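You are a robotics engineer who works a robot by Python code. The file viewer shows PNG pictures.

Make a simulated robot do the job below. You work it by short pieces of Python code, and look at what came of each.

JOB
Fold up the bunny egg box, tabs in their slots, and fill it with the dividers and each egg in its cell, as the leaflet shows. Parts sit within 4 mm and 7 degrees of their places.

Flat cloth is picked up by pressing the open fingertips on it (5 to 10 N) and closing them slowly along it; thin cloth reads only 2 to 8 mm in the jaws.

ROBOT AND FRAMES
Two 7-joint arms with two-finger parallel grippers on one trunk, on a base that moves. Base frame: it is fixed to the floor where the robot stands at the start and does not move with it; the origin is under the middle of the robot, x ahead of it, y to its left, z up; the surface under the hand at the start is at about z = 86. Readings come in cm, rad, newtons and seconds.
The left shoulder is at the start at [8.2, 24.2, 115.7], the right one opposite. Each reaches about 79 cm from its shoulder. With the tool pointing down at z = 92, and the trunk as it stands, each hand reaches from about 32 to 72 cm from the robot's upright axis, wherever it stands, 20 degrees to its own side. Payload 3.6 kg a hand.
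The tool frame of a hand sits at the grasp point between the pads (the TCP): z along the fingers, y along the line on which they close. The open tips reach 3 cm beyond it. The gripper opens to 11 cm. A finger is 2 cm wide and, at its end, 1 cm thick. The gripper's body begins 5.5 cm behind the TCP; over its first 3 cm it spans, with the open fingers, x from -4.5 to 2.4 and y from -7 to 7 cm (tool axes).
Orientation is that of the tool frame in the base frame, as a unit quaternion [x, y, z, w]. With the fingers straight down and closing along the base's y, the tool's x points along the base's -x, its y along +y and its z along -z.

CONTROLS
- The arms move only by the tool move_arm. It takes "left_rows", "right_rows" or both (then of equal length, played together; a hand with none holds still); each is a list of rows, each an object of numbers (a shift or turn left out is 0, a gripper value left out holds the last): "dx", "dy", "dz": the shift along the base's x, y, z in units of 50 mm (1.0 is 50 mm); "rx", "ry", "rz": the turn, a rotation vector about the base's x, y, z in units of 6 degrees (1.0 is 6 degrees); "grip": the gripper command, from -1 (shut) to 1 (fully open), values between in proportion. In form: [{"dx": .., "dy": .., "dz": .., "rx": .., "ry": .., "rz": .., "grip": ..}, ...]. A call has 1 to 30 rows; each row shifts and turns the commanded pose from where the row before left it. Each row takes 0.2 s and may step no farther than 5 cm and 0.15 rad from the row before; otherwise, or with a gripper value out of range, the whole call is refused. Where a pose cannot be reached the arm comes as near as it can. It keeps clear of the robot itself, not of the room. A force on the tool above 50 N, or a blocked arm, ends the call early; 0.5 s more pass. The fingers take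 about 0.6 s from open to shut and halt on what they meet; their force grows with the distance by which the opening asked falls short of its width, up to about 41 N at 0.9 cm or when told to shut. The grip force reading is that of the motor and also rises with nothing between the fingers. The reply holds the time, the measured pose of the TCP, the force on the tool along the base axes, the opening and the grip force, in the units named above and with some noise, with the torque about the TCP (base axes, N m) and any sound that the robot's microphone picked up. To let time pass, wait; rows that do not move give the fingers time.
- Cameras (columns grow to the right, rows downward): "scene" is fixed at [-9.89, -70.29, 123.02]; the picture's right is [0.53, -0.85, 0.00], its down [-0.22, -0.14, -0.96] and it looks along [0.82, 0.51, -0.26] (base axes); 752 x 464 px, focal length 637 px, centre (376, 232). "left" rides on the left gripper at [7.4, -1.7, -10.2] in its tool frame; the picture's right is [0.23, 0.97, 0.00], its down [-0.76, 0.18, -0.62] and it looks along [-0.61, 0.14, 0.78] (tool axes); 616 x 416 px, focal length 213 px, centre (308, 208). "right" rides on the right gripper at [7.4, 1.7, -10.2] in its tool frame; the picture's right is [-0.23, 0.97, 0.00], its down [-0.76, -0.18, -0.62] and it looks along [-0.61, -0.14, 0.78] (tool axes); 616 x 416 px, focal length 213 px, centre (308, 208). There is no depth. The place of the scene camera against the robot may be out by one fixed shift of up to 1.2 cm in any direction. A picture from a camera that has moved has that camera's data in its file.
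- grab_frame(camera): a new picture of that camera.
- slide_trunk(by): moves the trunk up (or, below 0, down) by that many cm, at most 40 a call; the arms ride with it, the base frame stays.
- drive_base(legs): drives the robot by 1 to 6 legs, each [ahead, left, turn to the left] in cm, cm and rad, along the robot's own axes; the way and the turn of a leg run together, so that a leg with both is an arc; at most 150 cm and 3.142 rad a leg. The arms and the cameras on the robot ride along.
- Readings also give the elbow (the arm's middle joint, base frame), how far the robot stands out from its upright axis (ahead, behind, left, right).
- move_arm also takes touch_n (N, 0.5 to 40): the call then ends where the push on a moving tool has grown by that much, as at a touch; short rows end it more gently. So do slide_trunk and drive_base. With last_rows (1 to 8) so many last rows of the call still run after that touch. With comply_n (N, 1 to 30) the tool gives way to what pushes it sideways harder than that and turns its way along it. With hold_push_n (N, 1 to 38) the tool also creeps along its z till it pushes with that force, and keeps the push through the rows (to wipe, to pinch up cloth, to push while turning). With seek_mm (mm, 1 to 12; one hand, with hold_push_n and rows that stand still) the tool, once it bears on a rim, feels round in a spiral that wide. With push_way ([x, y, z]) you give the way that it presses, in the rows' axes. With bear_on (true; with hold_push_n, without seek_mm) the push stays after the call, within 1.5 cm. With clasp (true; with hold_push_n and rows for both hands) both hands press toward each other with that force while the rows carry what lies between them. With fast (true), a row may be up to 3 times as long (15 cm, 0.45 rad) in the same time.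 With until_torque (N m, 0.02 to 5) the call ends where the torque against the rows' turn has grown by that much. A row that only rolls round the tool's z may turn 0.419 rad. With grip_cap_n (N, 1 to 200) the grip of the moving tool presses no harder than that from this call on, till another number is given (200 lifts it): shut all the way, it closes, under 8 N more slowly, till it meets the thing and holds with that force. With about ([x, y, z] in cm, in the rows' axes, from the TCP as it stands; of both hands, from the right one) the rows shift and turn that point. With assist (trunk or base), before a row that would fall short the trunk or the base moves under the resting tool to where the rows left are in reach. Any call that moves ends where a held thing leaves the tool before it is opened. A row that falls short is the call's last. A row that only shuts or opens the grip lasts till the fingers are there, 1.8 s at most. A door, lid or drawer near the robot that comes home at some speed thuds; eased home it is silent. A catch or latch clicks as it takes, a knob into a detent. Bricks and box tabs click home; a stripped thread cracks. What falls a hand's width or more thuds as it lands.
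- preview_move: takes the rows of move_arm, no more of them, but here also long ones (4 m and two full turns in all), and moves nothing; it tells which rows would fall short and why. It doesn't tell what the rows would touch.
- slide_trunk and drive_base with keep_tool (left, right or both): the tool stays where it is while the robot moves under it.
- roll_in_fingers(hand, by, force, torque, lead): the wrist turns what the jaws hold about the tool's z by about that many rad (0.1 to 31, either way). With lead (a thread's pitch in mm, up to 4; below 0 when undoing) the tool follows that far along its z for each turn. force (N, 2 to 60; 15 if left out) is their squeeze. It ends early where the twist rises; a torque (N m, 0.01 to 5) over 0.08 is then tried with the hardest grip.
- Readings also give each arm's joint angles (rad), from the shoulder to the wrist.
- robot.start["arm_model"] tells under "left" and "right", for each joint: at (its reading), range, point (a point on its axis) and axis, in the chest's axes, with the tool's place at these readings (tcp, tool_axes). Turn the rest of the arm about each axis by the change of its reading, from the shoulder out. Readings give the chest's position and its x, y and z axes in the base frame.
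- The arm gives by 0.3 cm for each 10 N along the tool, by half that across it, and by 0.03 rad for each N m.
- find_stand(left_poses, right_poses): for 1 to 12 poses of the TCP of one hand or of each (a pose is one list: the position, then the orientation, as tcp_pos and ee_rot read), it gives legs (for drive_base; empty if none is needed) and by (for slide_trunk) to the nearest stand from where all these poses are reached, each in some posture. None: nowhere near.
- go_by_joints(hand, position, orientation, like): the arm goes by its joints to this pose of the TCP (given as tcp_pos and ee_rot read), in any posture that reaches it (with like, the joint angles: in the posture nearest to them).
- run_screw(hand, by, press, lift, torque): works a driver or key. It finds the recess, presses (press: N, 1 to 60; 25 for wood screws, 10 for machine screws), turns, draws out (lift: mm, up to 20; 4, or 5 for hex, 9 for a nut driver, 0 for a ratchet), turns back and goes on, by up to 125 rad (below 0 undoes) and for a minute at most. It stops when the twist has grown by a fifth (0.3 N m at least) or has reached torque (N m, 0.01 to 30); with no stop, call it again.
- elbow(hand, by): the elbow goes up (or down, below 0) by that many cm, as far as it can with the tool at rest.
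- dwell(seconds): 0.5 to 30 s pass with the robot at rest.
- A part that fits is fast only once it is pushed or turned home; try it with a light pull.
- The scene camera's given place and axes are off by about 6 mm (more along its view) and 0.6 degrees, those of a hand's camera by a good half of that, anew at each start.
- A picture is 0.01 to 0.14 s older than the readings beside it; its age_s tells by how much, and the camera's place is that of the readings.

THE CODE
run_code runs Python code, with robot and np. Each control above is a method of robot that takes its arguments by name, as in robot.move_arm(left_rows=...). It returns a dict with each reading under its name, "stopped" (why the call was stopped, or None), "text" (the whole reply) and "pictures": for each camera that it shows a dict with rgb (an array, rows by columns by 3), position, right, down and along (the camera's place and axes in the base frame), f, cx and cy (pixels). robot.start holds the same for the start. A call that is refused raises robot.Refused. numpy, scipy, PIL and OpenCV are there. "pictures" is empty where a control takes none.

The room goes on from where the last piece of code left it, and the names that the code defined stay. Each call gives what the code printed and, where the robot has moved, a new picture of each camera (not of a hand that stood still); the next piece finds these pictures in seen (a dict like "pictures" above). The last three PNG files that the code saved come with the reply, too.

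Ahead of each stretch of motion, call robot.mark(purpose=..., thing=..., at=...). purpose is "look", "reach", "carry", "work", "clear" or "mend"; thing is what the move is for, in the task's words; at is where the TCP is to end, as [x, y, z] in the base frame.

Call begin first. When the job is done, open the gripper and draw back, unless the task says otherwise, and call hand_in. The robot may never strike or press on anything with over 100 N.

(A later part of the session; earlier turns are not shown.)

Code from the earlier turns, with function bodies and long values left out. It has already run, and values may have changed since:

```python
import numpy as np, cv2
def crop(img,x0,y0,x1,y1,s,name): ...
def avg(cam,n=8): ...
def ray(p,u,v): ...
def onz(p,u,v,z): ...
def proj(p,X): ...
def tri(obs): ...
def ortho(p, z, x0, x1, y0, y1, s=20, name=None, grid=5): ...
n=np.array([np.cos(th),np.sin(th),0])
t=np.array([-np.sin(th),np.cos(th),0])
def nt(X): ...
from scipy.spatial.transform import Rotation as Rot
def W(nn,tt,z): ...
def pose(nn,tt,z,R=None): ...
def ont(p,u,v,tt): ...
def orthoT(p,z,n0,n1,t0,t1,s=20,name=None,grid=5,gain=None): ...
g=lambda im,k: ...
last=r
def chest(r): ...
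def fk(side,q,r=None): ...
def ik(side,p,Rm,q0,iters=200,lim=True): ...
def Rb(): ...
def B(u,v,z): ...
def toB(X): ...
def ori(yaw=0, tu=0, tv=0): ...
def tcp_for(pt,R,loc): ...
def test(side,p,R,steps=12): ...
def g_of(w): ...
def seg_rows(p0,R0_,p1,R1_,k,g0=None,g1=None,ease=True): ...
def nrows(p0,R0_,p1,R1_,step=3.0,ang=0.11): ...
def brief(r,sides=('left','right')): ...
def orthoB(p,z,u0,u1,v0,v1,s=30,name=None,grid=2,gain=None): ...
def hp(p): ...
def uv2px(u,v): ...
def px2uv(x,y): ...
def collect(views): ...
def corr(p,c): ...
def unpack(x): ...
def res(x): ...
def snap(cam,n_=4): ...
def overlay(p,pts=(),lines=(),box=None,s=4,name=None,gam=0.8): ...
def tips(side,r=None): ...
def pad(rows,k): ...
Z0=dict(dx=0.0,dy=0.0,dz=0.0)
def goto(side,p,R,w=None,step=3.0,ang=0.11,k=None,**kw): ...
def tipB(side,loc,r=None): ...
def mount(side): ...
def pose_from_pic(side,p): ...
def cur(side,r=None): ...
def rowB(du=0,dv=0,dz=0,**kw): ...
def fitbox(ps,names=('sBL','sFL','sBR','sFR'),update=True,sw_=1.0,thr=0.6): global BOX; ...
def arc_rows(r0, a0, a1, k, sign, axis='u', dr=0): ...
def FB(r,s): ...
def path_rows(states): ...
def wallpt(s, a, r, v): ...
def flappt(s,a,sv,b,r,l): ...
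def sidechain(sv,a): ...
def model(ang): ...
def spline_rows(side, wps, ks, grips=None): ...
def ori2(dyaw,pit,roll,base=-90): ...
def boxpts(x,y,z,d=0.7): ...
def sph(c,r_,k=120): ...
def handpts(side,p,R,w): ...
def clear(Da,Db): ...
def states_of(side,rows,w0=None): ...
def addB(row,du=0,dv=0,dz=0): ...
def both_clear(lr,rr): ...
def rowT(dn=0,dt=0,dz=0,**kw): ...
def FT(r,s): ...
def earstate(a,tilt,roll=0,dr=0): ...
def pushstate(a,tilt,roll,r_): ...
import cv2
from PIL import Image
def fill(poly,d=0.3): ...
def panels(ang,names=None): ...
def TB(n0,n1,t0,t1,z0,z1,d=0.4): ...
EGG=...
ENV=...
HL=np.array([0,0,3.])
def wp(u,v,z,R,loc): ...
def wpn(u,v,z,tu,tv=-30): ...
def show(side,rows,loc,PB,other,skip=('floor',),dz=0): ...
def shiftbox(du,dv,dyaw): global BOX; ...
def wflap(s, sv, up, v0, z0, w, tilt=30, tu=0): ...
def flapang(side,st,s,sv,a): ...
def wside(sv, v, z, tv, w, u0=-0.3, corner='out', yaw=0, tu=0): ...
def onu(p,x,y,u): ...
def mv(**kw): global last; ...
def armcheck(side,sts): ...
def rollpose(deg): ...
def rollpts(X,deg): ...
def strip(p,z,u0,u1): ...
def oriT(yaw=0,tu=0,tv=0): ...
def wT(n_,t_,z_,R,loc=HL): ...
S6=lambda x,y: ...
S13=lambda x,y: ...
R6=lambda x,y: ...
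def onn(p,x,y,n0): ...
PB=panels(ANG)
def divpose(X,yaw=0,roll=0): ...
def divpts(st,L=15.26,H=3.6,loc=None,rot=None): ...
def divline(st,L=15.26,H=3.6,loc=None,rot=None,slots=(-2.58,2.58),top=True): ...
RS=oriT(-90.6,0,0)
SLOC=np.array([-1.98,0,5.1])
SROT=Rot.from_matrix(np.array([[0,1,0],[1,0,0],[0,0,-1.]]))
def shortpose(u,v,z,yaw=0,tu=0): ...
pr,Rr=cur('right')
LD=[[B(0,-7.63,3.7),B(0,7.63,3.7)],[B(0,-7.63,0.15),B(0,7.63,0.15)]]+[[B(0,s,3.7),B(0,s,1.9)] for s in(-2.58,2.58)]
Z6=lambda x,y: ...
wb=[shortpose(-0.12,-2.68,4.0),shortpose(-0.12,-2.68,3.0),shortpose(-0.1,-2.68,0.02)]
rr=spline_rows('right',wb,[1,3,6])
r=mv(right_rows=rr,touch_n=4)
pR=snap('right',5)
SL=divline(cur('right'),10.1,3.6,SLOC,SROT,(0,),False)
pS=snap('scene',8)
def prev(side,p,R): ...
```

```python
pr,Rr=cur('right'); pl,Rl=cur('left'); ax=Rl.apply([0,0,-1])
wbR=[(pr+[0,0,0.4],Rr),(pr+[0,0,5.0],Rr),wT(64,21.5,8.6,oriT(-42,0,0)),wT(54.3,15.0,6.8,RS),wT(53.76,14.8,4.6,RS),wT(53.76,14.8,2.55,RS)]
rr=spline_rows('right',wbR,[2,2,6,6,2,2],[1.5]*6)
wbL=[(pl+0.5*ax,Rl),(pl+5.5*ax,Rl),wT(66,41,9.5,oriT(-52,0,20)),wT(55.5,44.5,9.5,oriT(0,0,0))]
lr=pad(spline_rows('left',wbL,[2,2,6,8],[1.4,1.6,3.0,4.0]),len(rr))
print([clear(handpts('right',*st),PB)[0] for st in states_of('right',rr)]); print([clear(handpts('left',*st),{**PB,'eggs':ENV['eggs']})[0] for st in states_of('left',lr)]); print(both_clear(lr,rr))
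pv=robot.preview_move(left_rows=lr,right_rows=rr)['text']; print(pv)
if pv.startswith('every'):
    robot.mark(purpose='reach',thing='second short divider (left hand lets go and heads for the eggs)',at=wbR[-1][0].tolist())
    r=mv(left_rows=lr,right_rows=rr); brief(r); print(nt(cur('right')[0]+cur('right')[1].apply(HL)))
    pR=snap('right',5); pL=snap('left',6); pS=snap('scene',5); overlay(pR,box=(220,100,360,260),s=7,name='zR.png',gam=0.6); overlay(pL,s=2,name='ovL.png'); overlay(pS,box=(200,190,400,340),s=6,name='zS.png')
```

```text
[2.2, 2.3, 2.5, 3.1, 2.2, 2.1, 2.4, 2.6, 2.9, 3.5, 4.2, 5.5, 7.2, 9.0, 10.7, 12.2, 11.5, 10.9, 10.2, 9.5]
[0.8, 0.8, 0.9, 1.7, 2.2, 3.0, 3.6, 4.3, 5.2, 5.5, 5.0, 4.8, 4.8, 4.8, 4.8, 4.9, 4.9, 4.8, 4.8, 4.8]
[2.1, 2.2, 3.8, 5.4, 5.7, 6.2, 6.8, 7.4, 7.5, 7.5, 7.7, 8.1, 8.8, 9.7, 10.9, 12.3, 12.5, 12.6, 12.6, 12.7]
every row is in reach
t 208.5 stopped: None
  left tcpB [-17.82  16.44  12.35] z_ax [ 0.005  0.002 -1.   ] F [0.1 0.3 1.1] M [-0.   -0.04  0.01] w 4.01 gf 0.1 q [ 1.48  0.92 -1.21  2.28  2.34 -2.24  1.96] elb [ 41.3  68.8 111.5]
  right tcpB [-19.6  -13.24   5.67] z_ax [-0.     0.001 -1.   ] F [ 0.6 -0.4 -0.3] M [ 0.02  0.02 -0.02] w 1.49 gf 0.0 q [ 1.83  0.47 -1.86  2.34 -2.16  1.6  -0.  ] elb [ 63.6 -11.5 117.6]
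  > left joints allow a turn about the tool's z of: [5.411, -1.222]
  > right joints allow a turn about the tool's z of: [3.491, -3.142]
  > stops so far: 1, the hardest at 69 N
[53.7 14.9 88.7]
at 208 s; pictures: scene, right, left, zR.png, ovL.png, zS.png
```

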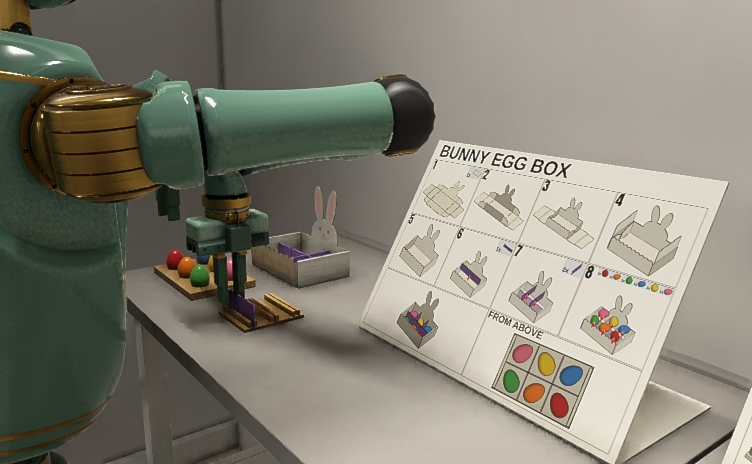

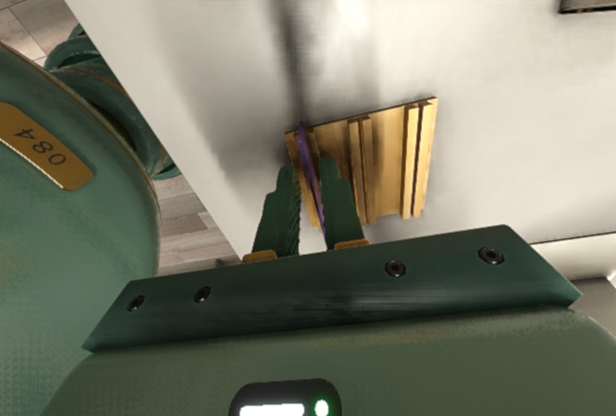

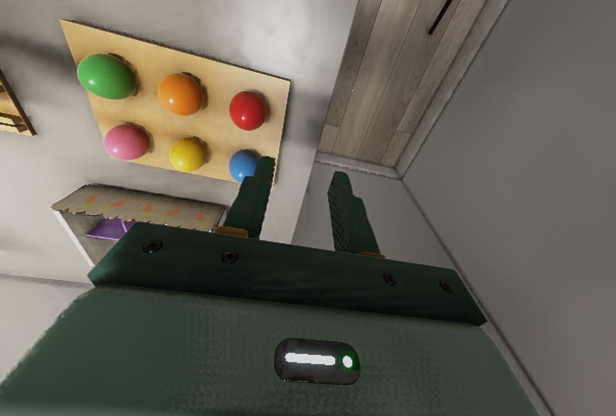

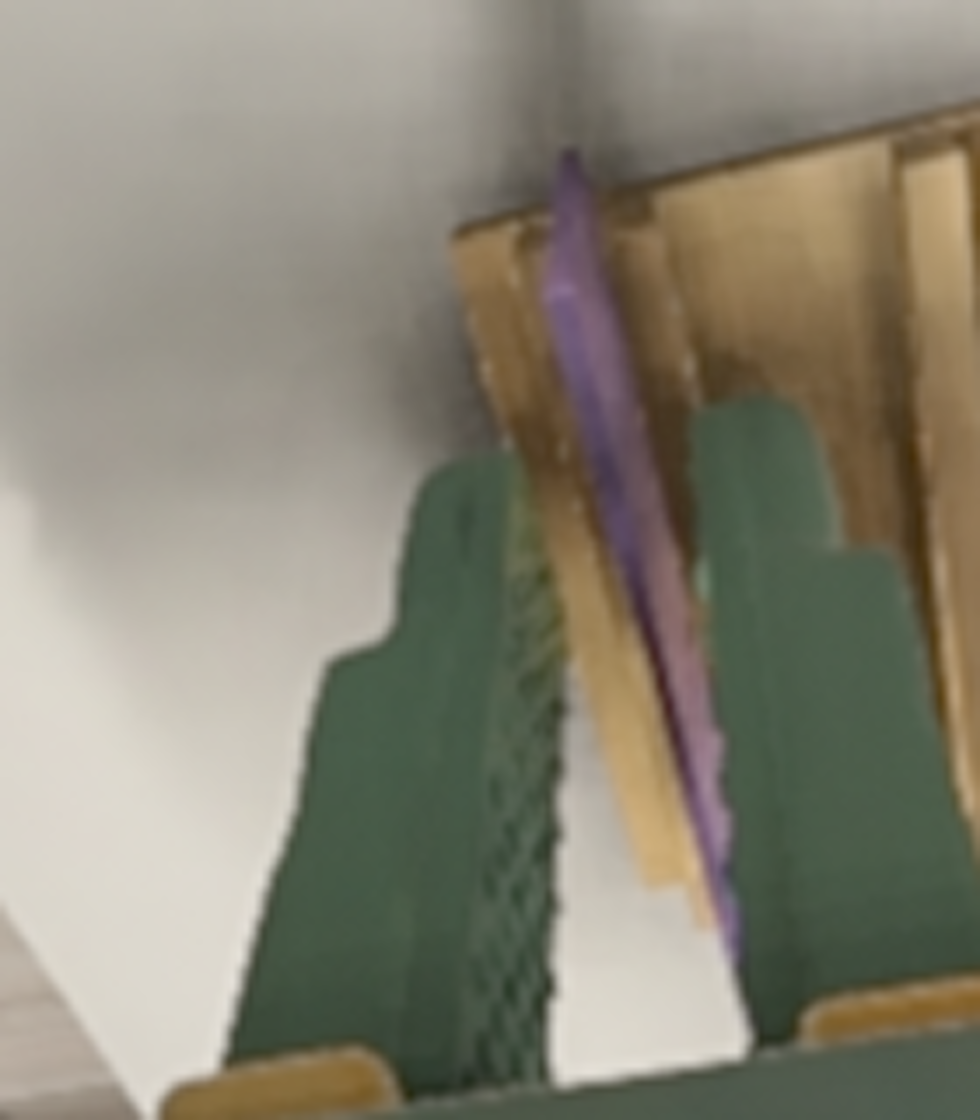

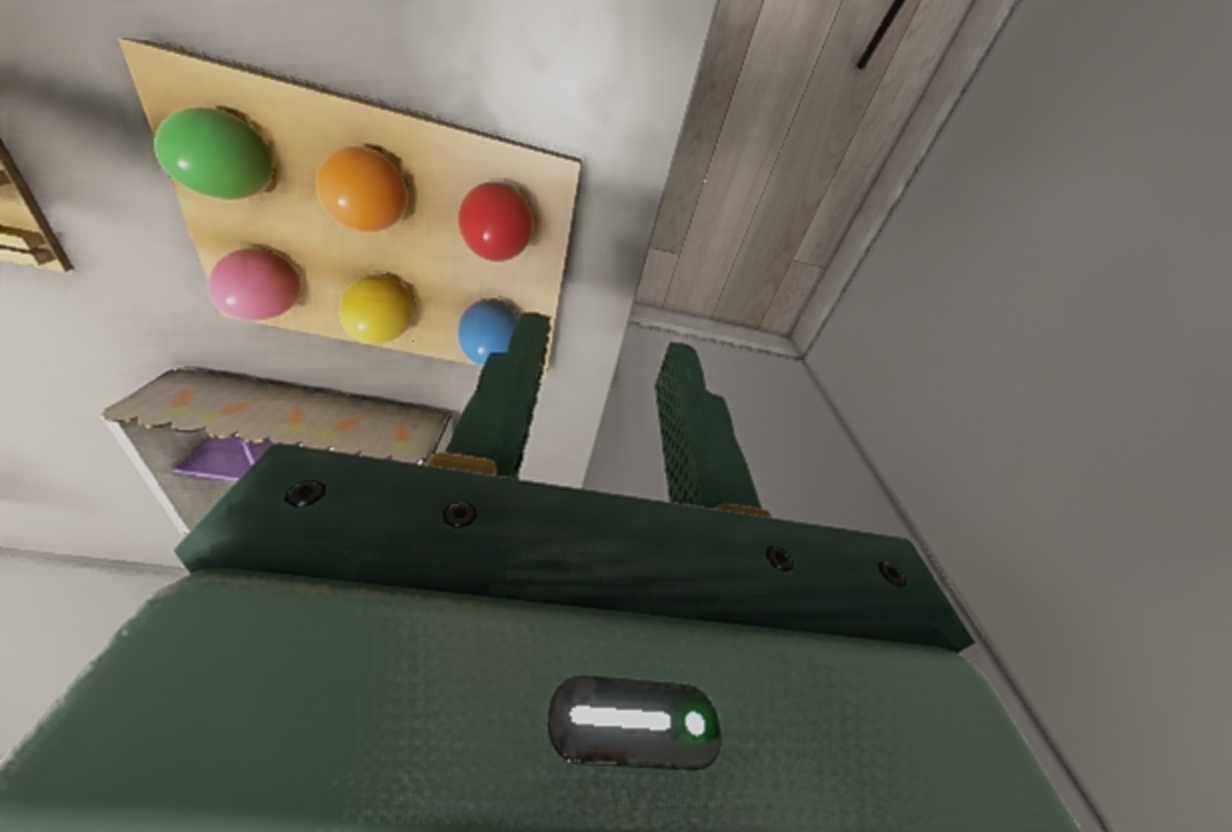

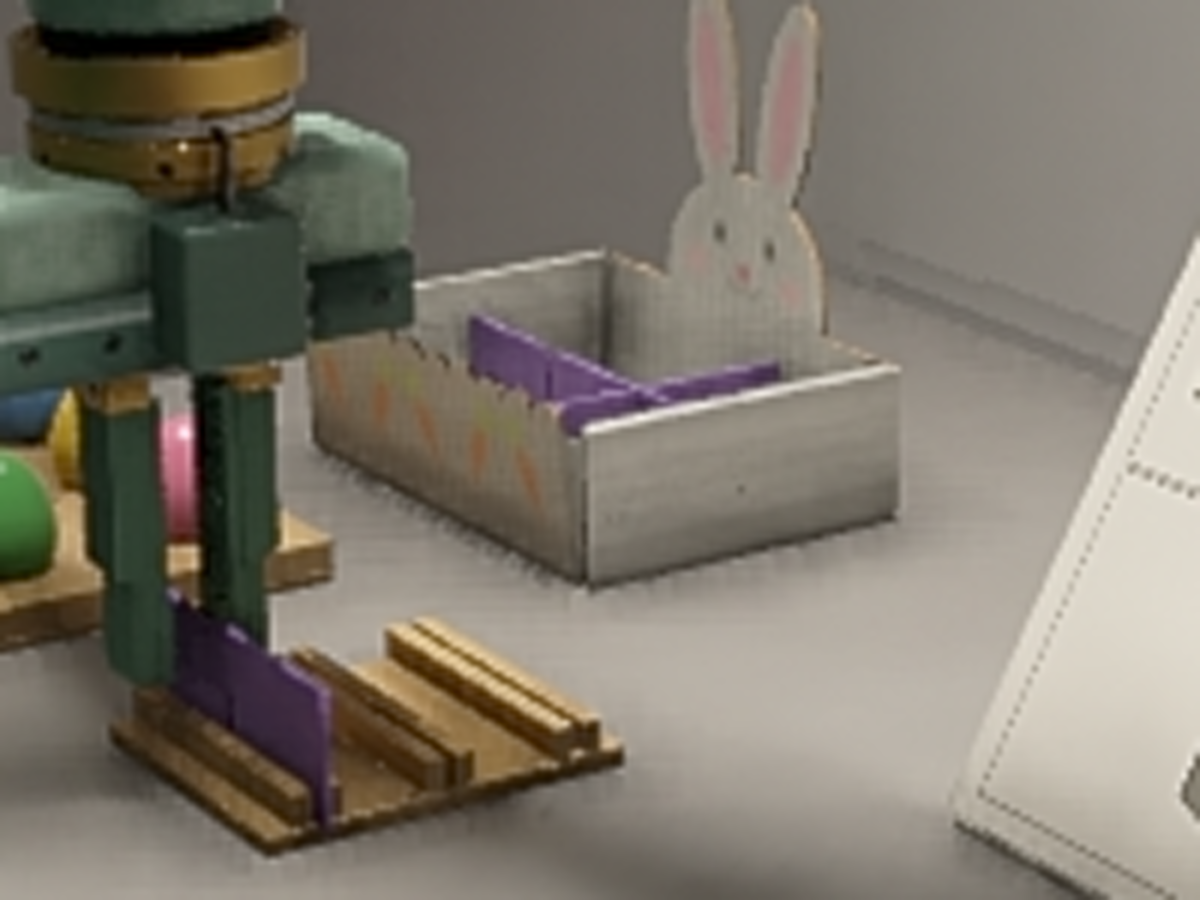

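```python
pLeggs=pL
print('rod end',nt(onz(pL,431,34,0)),nt(onz(pL,450,0,0)))
pr,Rr=cur('right'); Z7=lambda x,y:(220+x/7,100+y/7)
for k,(x,y,z) in {'topL':(563,289,4.02),'botL':(569,148,0.42)}.items():
    X=onz(pR,*Z7(x,y),86+z); print(k,np.round([X@n,X@t],2),np.round(Rr.inv().apply(X-pr),2))
robot.mark(purpose='carry',thing='second short divider',at=B(-2,2.5,5.3).tolist())
r=mv(right_rows=[rowT(dn=0.06,grip=-1),Z0]); brief(r,['right'])
pR=snap('right',4); overlay(pR,box=(220,100,360,260),s=7,name='zR.png',gam=0.6)
pr,Rr=cur('right'); SLOC=np.array([-2.03,0,5.2])
wb=[(pr+[0,0,1.6],Rr),(pr+[0,0,5.8]+0.9*n+0.5*t,Rot.from_rotvec([0,0,0.12])*Rr),shortpose(-2.4,0.4,7.0,-8),shortpose(-0.15,2.4,6.2),shortpose(-0.1,2.4,4.45)]
rr=spline_rows('right',wb,[2,2,10,2,2]); sts=states_of('right',rr); Lh=handpts('left',*cur('left'),4)
for st in sts:
    H=handpts('right',*st); D={'div':divpts(st,10.1,3.6,SLOC,SROT)}; print(np.round(toB(st[0]),1),clear(H,PB),clear(D,PB),clear(D,{k:ENV[k] for k in('eggs','tray')})[0],clear({**H,**D},Lh))
pv=robot.preview_move(right_rows=rr)['text']; print(pv)
```

```text
rod end [36.2 90.9  0. ] [26. 92.  0.]
topL [53.87 17.92] [2.99 0.12 1.66]
botL [53.84 17.9 ] [2.96 0.08 5.26]
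t 209.8 stopped: None
  right tcpB [-19.56 -13.27   5.68] z_ax [ 0.001  0.002 -1.   ] F [ 3.2 -0.2  0.7] M [ 0.03 -0.14  0.08] w 0.1 gf 41.3 q [ 1.84  0.47 -1.86  2.33 -2.16  1.6  -0.  ] elb [ 63.4 -11.5 117.3]
  > right joints allow a turn about the tool's z of: [3.491, -3.142]
  > stops so far: 1, the hardest at 69 N
[-19.6 -13.3   6.5] (10.1, 'body', 'front') (14.0, 'div', 'front') 6.5 (12.6, 'cam', 'body')
[-19.6 -13.3   7.3] (10.6, 'body', 'front') (14.0, 'div', 'front') 6.5 (12.6, 'cam', 'body')
[-19.1 -13.    9.4] (11.8, 'body', 'front') (13.7, 'div', 'front') 6.9 (12.3, 'cam', 'body')
[-18.7 -12.8  11.5] (13.0, 'fingers', 'front') (13.5, 'div', 'front') 7.8 (12.0, 'cam', 'body')
[-17.2 -11.4  11.6] (11.4, 'fingers', 'front') (12.1, 'div', 'front') 6.7 (10.6, 'cam', 'body')
[-15.8 -10.1  11.6] (9.7, 'fingers', 'front') (10.3, 'div', 'front') 5.9 (9.3, 'cam', 'body')
[-14.4  -8.7  11.7] (8.0, 'fingers', 'front') (8.1, 'div', 'front') 5.0 (8.2, 'cam', 'body')
[-13.   -7.4  11.8] (6.6, 'fingers', 'front') (5.7, 'div', 'front') 3.8 (7.2, 'cam', 'body')
[-11.5  -6.   11.8] (5.4, 'fingers', 'front') (3.3, 'div', 'front') 2.8 (6.4, 'cam', 'body')
[-10.1  -4.7  11.9] (4.5, 'fingers', 'front') (1.4, 'div', 'front') 2.2 (5.6, 'cam', 'body')
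[-8.7 -3.4 12. ] (3.8, 'fingers', 'front') (1.2, 'div', 'front') 2.3 (5.0, 'cam', 'body')
[-7.3 -2.  12.1] (3.5, 'fingers', 'front') (1.3, 'div', 'front') 3.0 (4.5, 'cam', 'body')
[-5.8 -0.7 12.1] (3.6, 'fingers', 'front') (1.4, 'div', 'front') 4.1 (4.1, 'cam', 'body')
[-4.4  0.7 12.2] (3.6, 'fingers', 'front') (1.4, 'div', 'front') 5.5 (3.9, 'cam', 'body')
[-3.3  1.5 11.8] (3.5, 'fingers', 'front') (1.2, 'div', 'front') 6.4 (3.8, 'cam', 'body')
[-2.2  2.4 11.4] (3.8, 'fingers', 'front') (0.8, 'div', 'front') 7.0 (4.0, 'cam', 'body')
[-2.2  2.4 10.5] (3.2, 'fingers', 'front') (0.5, 'div', 'front') 6.4 (4.0, 'cam', 'body')
[-2.1  2.4  9.7] (2.8, 'fingers', 'front') (0.4, 'div', 'front') 5.9 (4.0, 'cam', 'body')
every row is in reach
at 210 s; pictures: scene, right, zR.png
```

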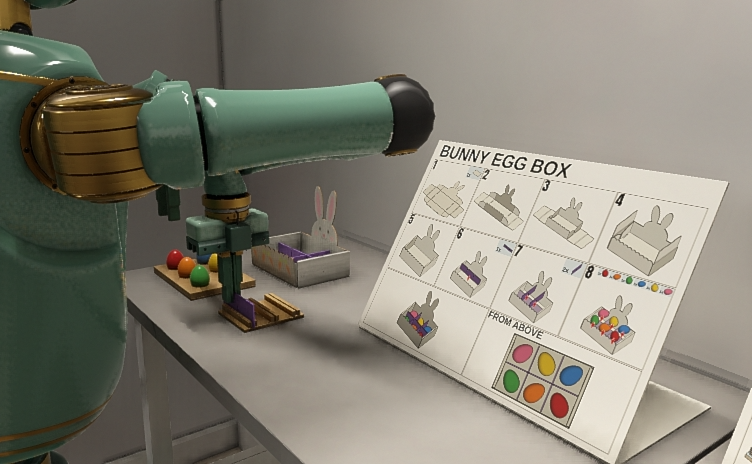

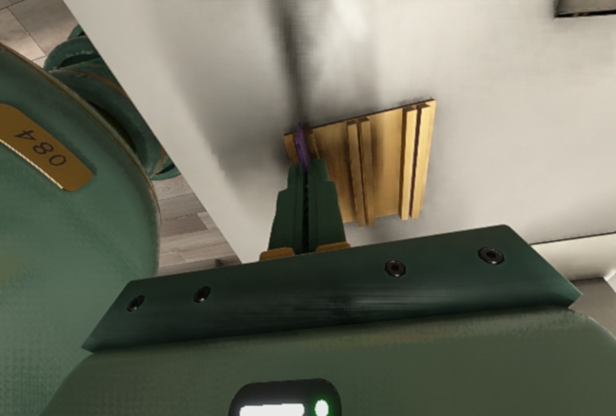

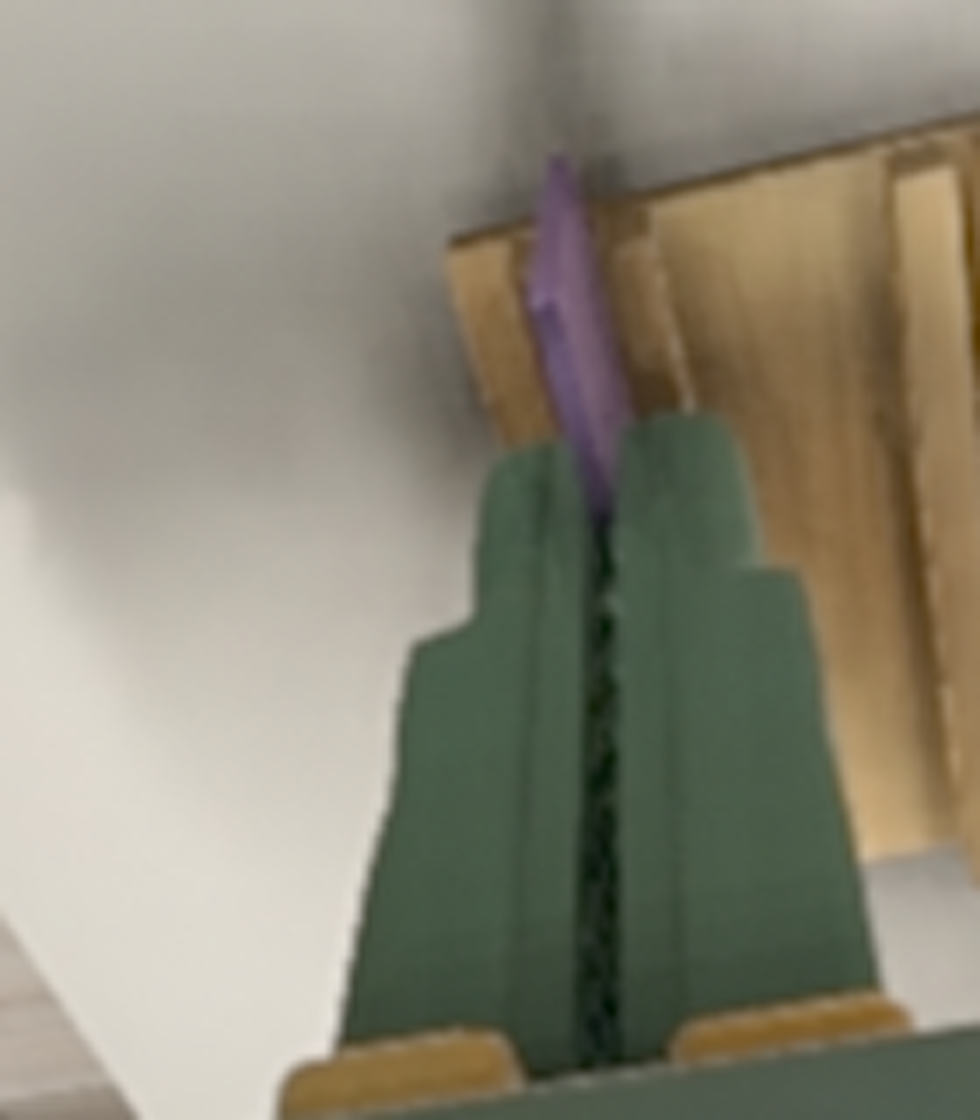

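```python
s0=robot.grab_frame(camera='scene')['pictures']['scene']['rgb'].astype(float)
r=mv(right_rows=[rowT(dn=0.06,dz=0.4),rowT(dz=1.2)]); brief(r,['right'])
s1=robot.grab_frame(camera='scene')['pictures']['scene']['rgb'].astype(float)
dd=np.abs(cv2.blur(s1-s0,(3,3)))[308:332,262:305].max(); print('rack change',dd)
if dd<25:
    pr,Rr=cur('right'); SLOC=np.array([-2.07,0,5.2])
    wb=[(pr+[0,0,4.2]+0.9*n+0.5*t,Rot.from_rotvec([0,0,0.12])*Rr),shortpose(-2.4,0.4,7.0,-8),shortpose(-0.15,2.4,6.2),shortpose(-0.1,2.4,4.45)]
    rr=spline_rows('right',wb,[2,10,2,2])
    r=mv(right_rows=rr); brief(r,['right']); print(tipB('right',SLOC))
    pR=snap('right',6); pS=snap('scene',6)
    SL=divline(cur('right'),10.1,3.6,SLOC,SROT,(0,),False)
    LD=[[B(-0.1,-7.73,3.7),B(-0.1,7.53,3.7)],[B(-0.1,-7.73,0.15),B(-0.1,7.53,0.15)]]+[[B(-0.1,s,3.7),B(-0.1,s,1.9)] for s in(-2.7,2.45)]+[[B(-5.15,-2.7,3.7),B(4.95,-2.7,3.7)]]
    overlay(pR,s=2,name='ovR.png'); overlay(pR,lines=SL+LD,box=(190,70,410,250),s=6,name='zR.png',gam=0.65); overlay(pS,box=(245,205,355,290),s=11,name='zS.png')
```

```text
t 210.7 stopped: None
  right tcpB [-19.69 -13.35   7.23] z_ax [ 0.     0.001 -1.   ] F [0.5 0.2 0.3] M [ 0.    0.   -0.02] w 0.1 gf 40.9 q [ 1.87  0.48 -1.82  2.34 -2.11  1.62 -0.02] elb [ 63.3 -11.9 118.6]
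  > right joints allow a turn about the tool's z of: [3.665, -3.142]
  > stops so far: 1, the hardest at 69 N
rack change 10.444444444444445
t 214.2 stopped: None
  right tcpB [-2.24  2.54  9.65] z_ax [-0.002 -0.002 -1.   ] F [-0.3  0.8  0.1] M [-0.01  0.02 -0.01] w 0.1 gf 40.6 q [ 1.94 -0.02 -1.9   1.24 -1.74  1.58 -2.24] elb [ 62.4   3.5 120.6]
  > right joints allow a turn about the tool's z of: [5.585, -0.698]
  > stops so far: 1, the hardest at 69 N
[-0.18  2.51  4.44]
at 214 s; pictures: scene, right, ovR.png, zR.png, zS.png
```

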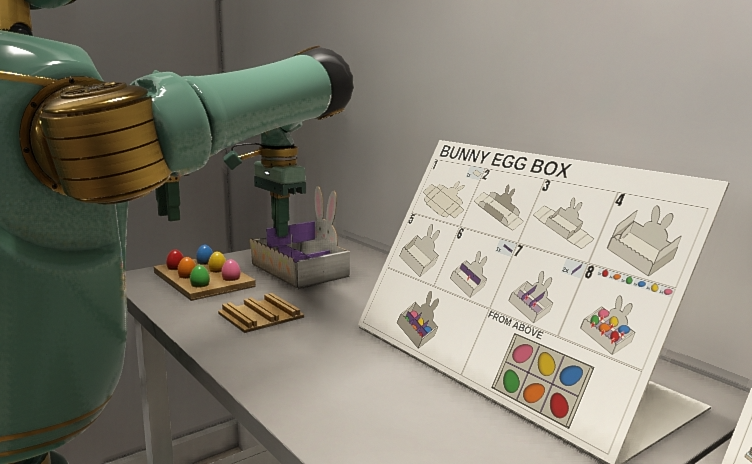

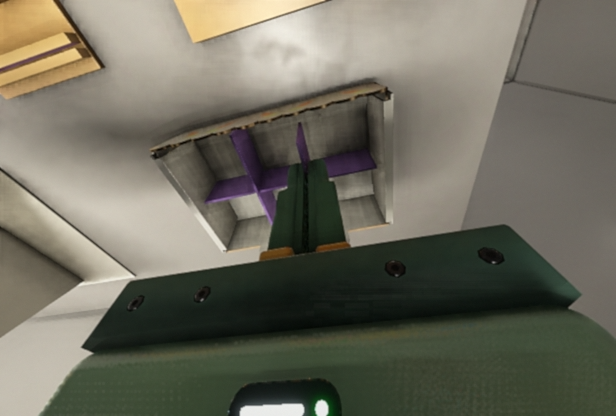

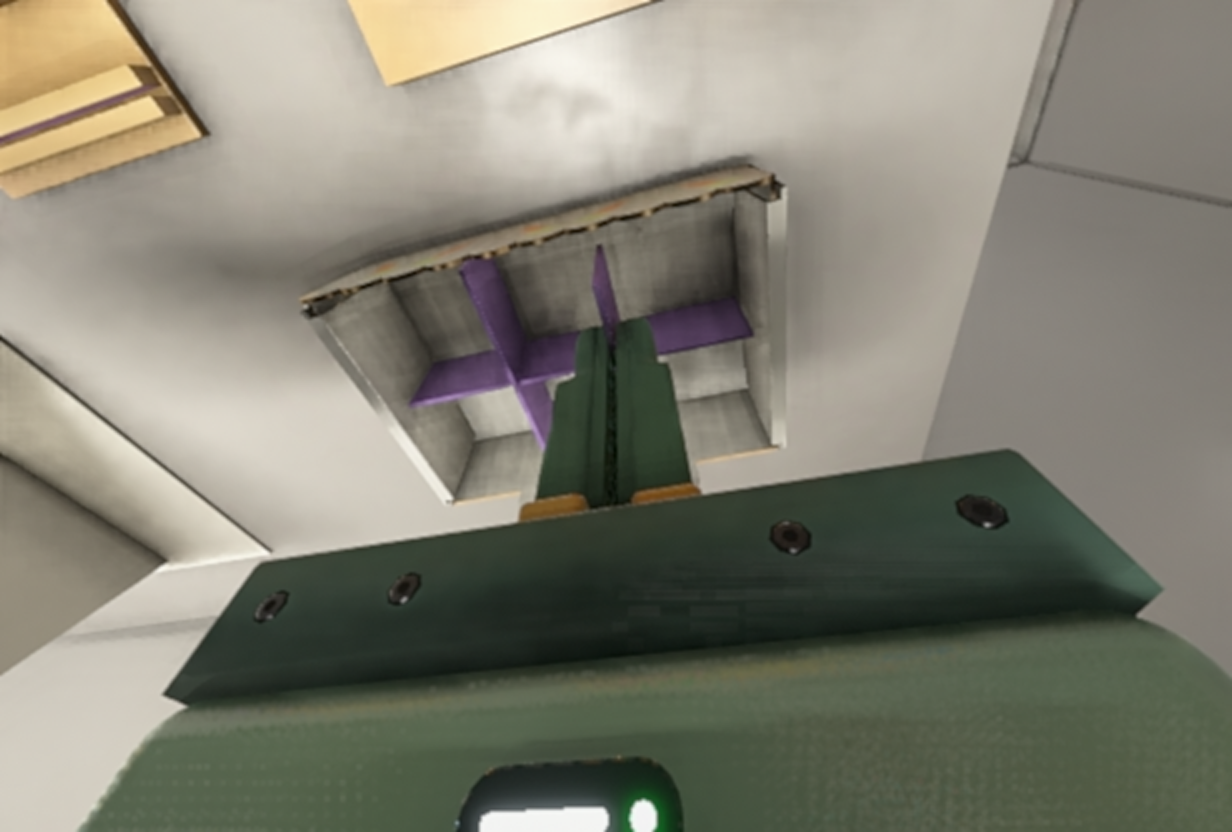

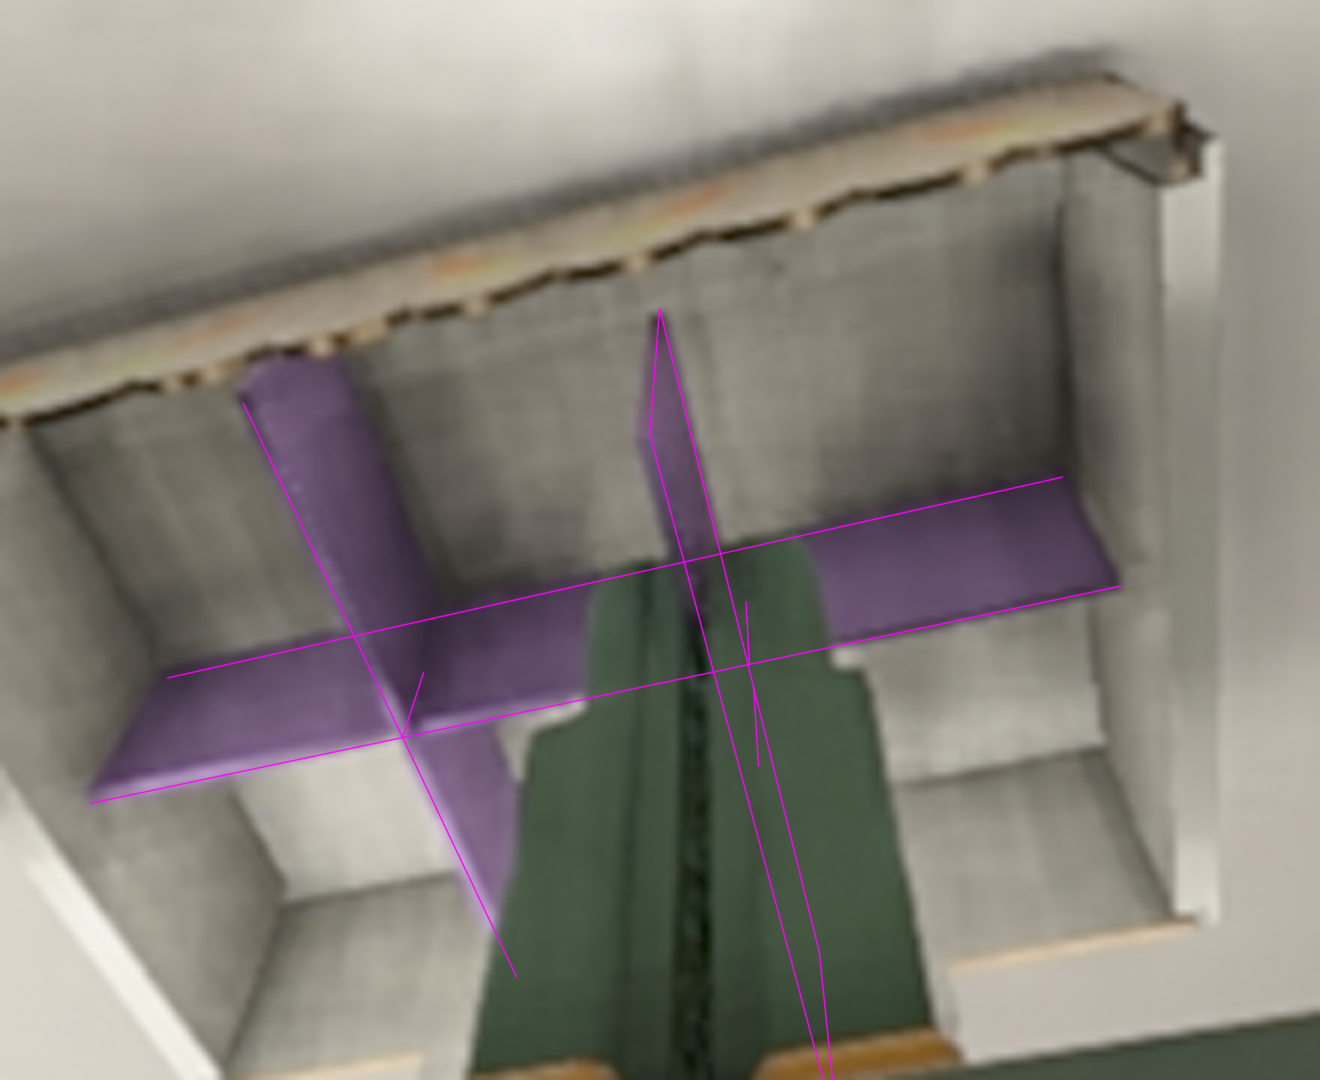

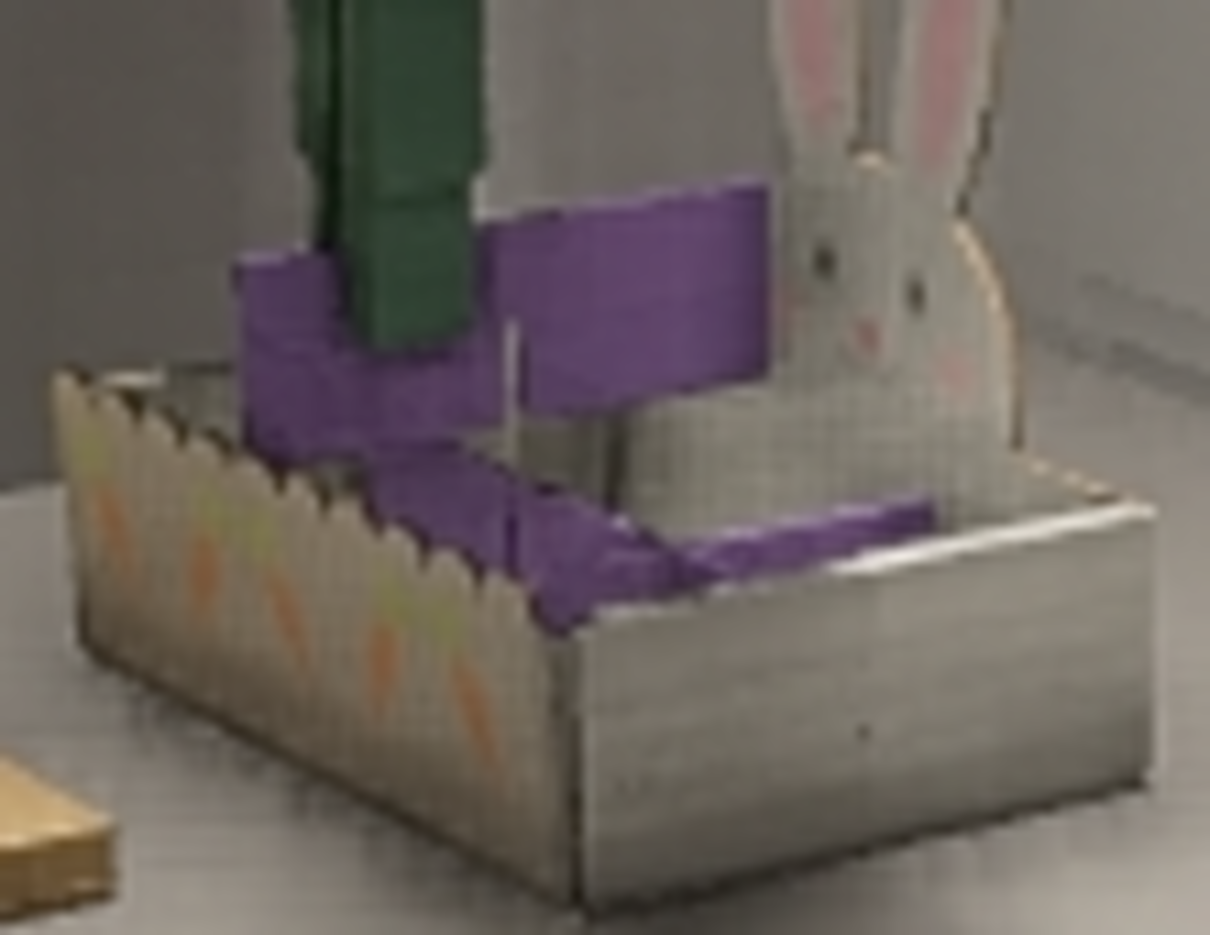

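```python
wb=[shortpose(-0.18,2.45,4.0),shortpose(-0.18,2.45,3.0),shortpose(-0.16,2.45,-0.02)]
rr=spline_rows('right',wb,[1,3,6])
robot.mark(purpose='work',thing='second short divider (slot it onto the long one)',at=wb[-1][0].tolist())
r=mv(right_rows=rr,touch_n=4); brief(r,['right']); print(tipB('right',SLOC))
pR=snap('right',5); pS=snap('scene',5)
overlay(pR,s=2,name='ovR.png'); overlay(pS,box=(245,205,355,290),s=11,name='zS.png')
```

```text
t 216.6 stopped: None
  right tcpB [-2.03  2.49  5.1 ] z_ax [ 0.001 -0.    -1.   ] F [ 0.4  0.6 -0.1] M [-0.06 -0.   -0.01] w 0.1 gf 41.3 q [ 1.86 -0.03 -1.94  1.23 -1.77  1.5  -2.21] elb [ 62.6   4.  118.3]
  > right joints allow a turn about the tool's z of: [5.585, -0.698]
  > stops so far: 1, the hardest at 69 N
[ 0.05  2.5  -0.1 ]
at 217 s; pictures: scene, right, ovR.png, zS.png
```

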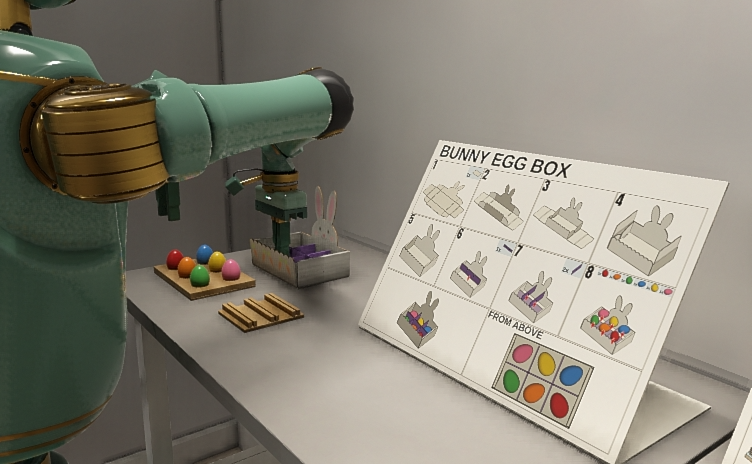

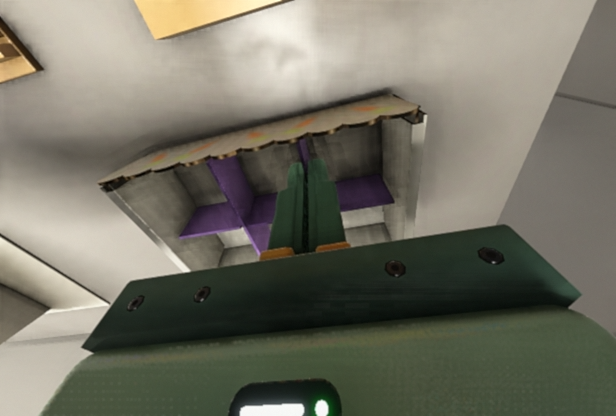

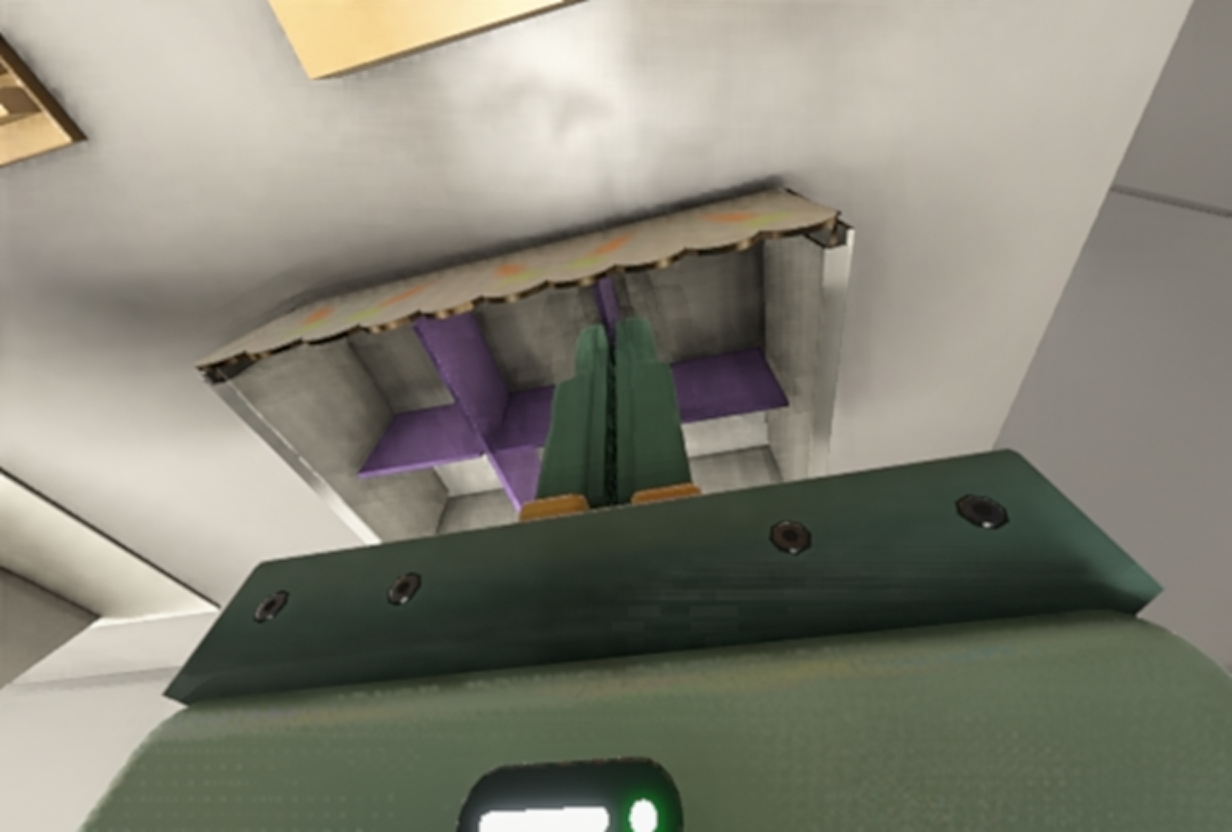

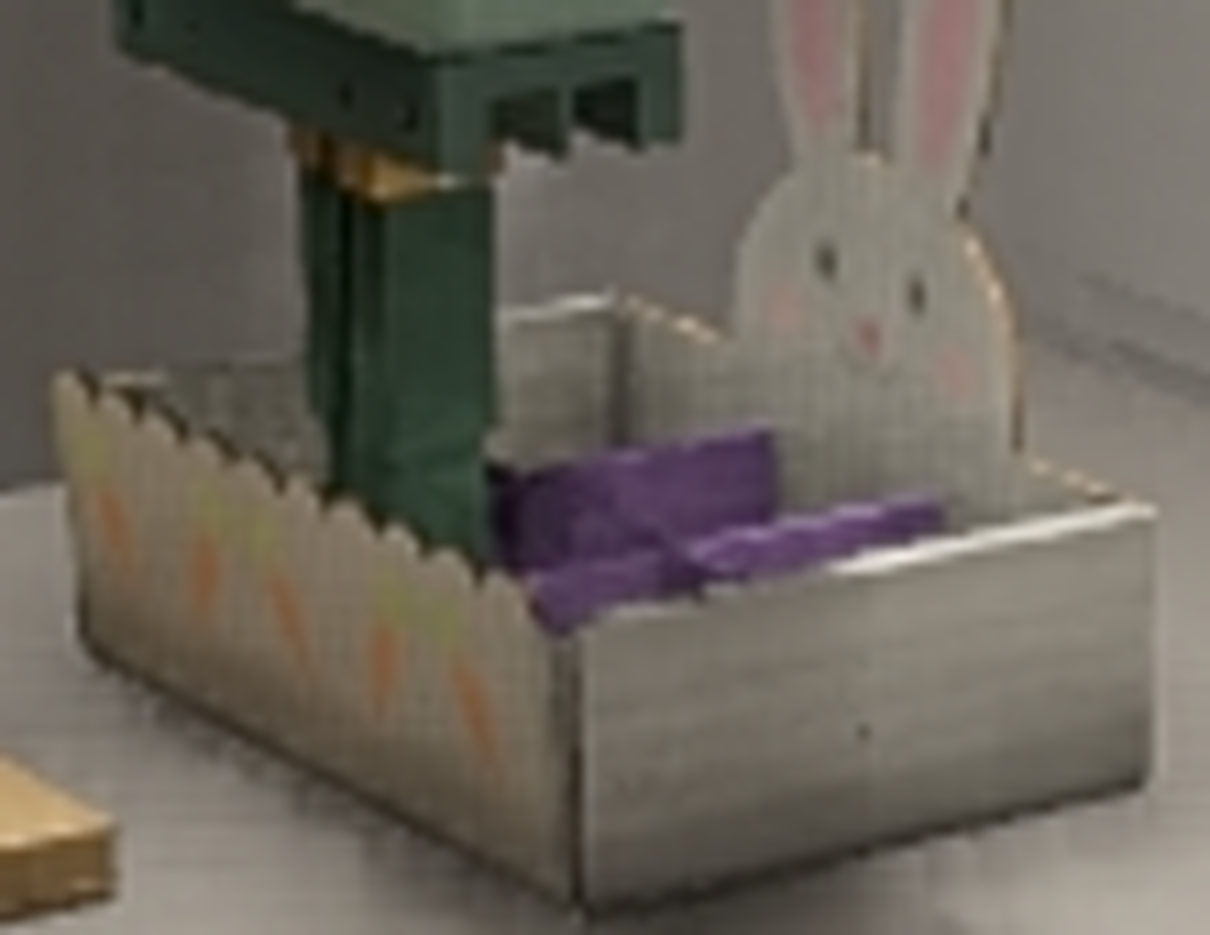

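```python
pr,Rr=cur('right')
wbR=[(pr+[0,0,0.3],Rr),(pr+[0,0,5.2],Rr),wT(67,20,11.5,oriT(-10,0,-4)),wT(60,4.5,16,oriT(-25,0,-10))]
rr=spline_rows('right',wbR,[2,2,4,6],[1.5,1.6,2.5,4.0]); sts=states_of('right',rr)
print([clear(handpts('right',*st),{**PB,'leaf':ENV['leaflet']})[0] for st in sts],both_clear([],rr),[a[0] for a in armcheck('right',sts)])
pv=robot.preview_move(right_rows=rr)['text']; print(pv)
if pv.startswith('every'):
    robot.mark(purpose='clear',thing='second short divider',at=wbR[-1][0].tolist())
    r=mv(right_rows=rr); brief(r,['right'])
pS=snap('scene',8); pL=snap('left',8); pR=snap('right',4)
from scipy.optimize import least_squares
HUE={'red':(178,8),'orange':(13,5),'yellow':(25,6),'green':(58,15),'blue':(104,12),'pink':(169,7)}
def eggmask(p,k,px,rad,off=(0,0)):
    im=np.clip(p.get('rgbf',p['rgb']),0,255).astype(np.uint8); S=4
    x0,y0=int(px[0]-rad),int(px[1]-rad); x0=max(x0,0); y0=max(y0,0); sub=cv2.resize(im[y0:int(px[1]+rad),x0:int(px[0]+rad)],None,fx=S,fy=S,interpolation=cv2.INTER_CUBIC)
    hsv=cv2.cvtColor(sub,cv2.COLOR_RGB2HSV).astype(int); c=(int((px[1]-y0)*S),int((px[0]-x0)*S))
    patch=hsv[c[0]-8:c[0]+8,c[1]-8:c[1]+8].reshape(-1,3); h0=HUE[k][0]; dh=(patch[:,0]-h0+90)%180-90; h0=h0+np.median(dh); s0=np.median(patch[:,1])
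    d=np.abs((hsv[...,0]-h0+90)%180-90); m=(d<={'orange':4,'yellow':5,'red':7,'pink':9}.get(k,16))&(hsv[...,1]>s0*{'orange':0.78,'yellow':0.76}.get(k,0.55))
    m=cv2.morphologyEx(m.astype(np.uint8),cv2.MORPH_OPEN,np.ones((5,5),np.uint8))
    cs,_=cv2.findContours(m,cv2.RETR_EXTERNAL,cv2.CHAIN_APPROX_NONE); cs=[q for q in cs if cv2.pointPolygonTest(q,(float(c[1]),float(c[0])),True)>-12]
    q=max(cs,key=cv2.contourArea)[:,0,:]; return (q[::4]+0.5)/S+[x0,y0]
def eggres(p,pts,c,a,cu,cl):
    o=np.array(p['position'])-c; D=np.array([ray(p,*x) for x in pts]); out=[]
    res=[]
    for cc in(cu,cl):
        s=np.array([a,a,cc]); o_=o/s; D_=D/s; D_/=np.linalg.norm(D_,axis=1)[:,None]; X=o_-(D_@o_)[:,None]*D_; res.append((np.linalg.norm(X,axis=1),X[:,2]*cc))
    up=res[0][1]>=0; return (np.where(up,res[0][0],res[1][0])-1)*a,np.where(up,res[0][1],res[1][1])
CL={k:eggmask(pL,k,proj(pL,W(a,b,88.4)),42) for k,(a,b) in EGG.items()}
im=overlay(pL,box=(60,30,320,200),s=5,gam=1)
for k,q in CL.items():
    for x in q: cv2.circle(im,tuple(np.round((x-[60,30])*5).astype(int).tolist()),1,(0,255,255),-1)
Image.fromarray(im).save('eggs.png'); overlay(pS,box=(150,180,370,310),s=6,name='zS.png'); overlay(pR,s=2,name='ovR.png')
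```

```text
[2.0, 2.2, 2.5, 3.1, 3.1, 3.8, 4.8, 6.0, 7.0, 8.7, 10.8, 12.0, 12.7, 13.2] [4.2, 4.2, 4.0, 4.0, 6.0, 8.3, 10.4, 12.3, 14.4, 16.8, 19.3, 21.9, 24.6, 27.4] [18.6, 18.6, 19.3, 20.0, 19.1, 18.7, 18.6, 18.9, 19.3, 19.9, 20.6, 21.4, 22.2, 23.2]
every row is in reach
t 219.9 stopped: None
  right tcpB [-13.48 -24.24  18.9 ] z_ax [ 0.004  0.176 -0.984] F [ 0.1  0.7 -0.6] M [-0.02 -0.01 -0.02] w 4.01 gf 0.0 q [ 2.24  1.05 -1.81  2.35 -1.73  1.63 -1.77] elb [ 52.5 -27.7 123.6]
  > right joints allow a turn about the tool's z of: [4.712, -1.222]
  > stops so far: 1, the hardest at 69 N
at 220 s; pictures: scene, right, eggs.png, zS.png, ovR.png
```

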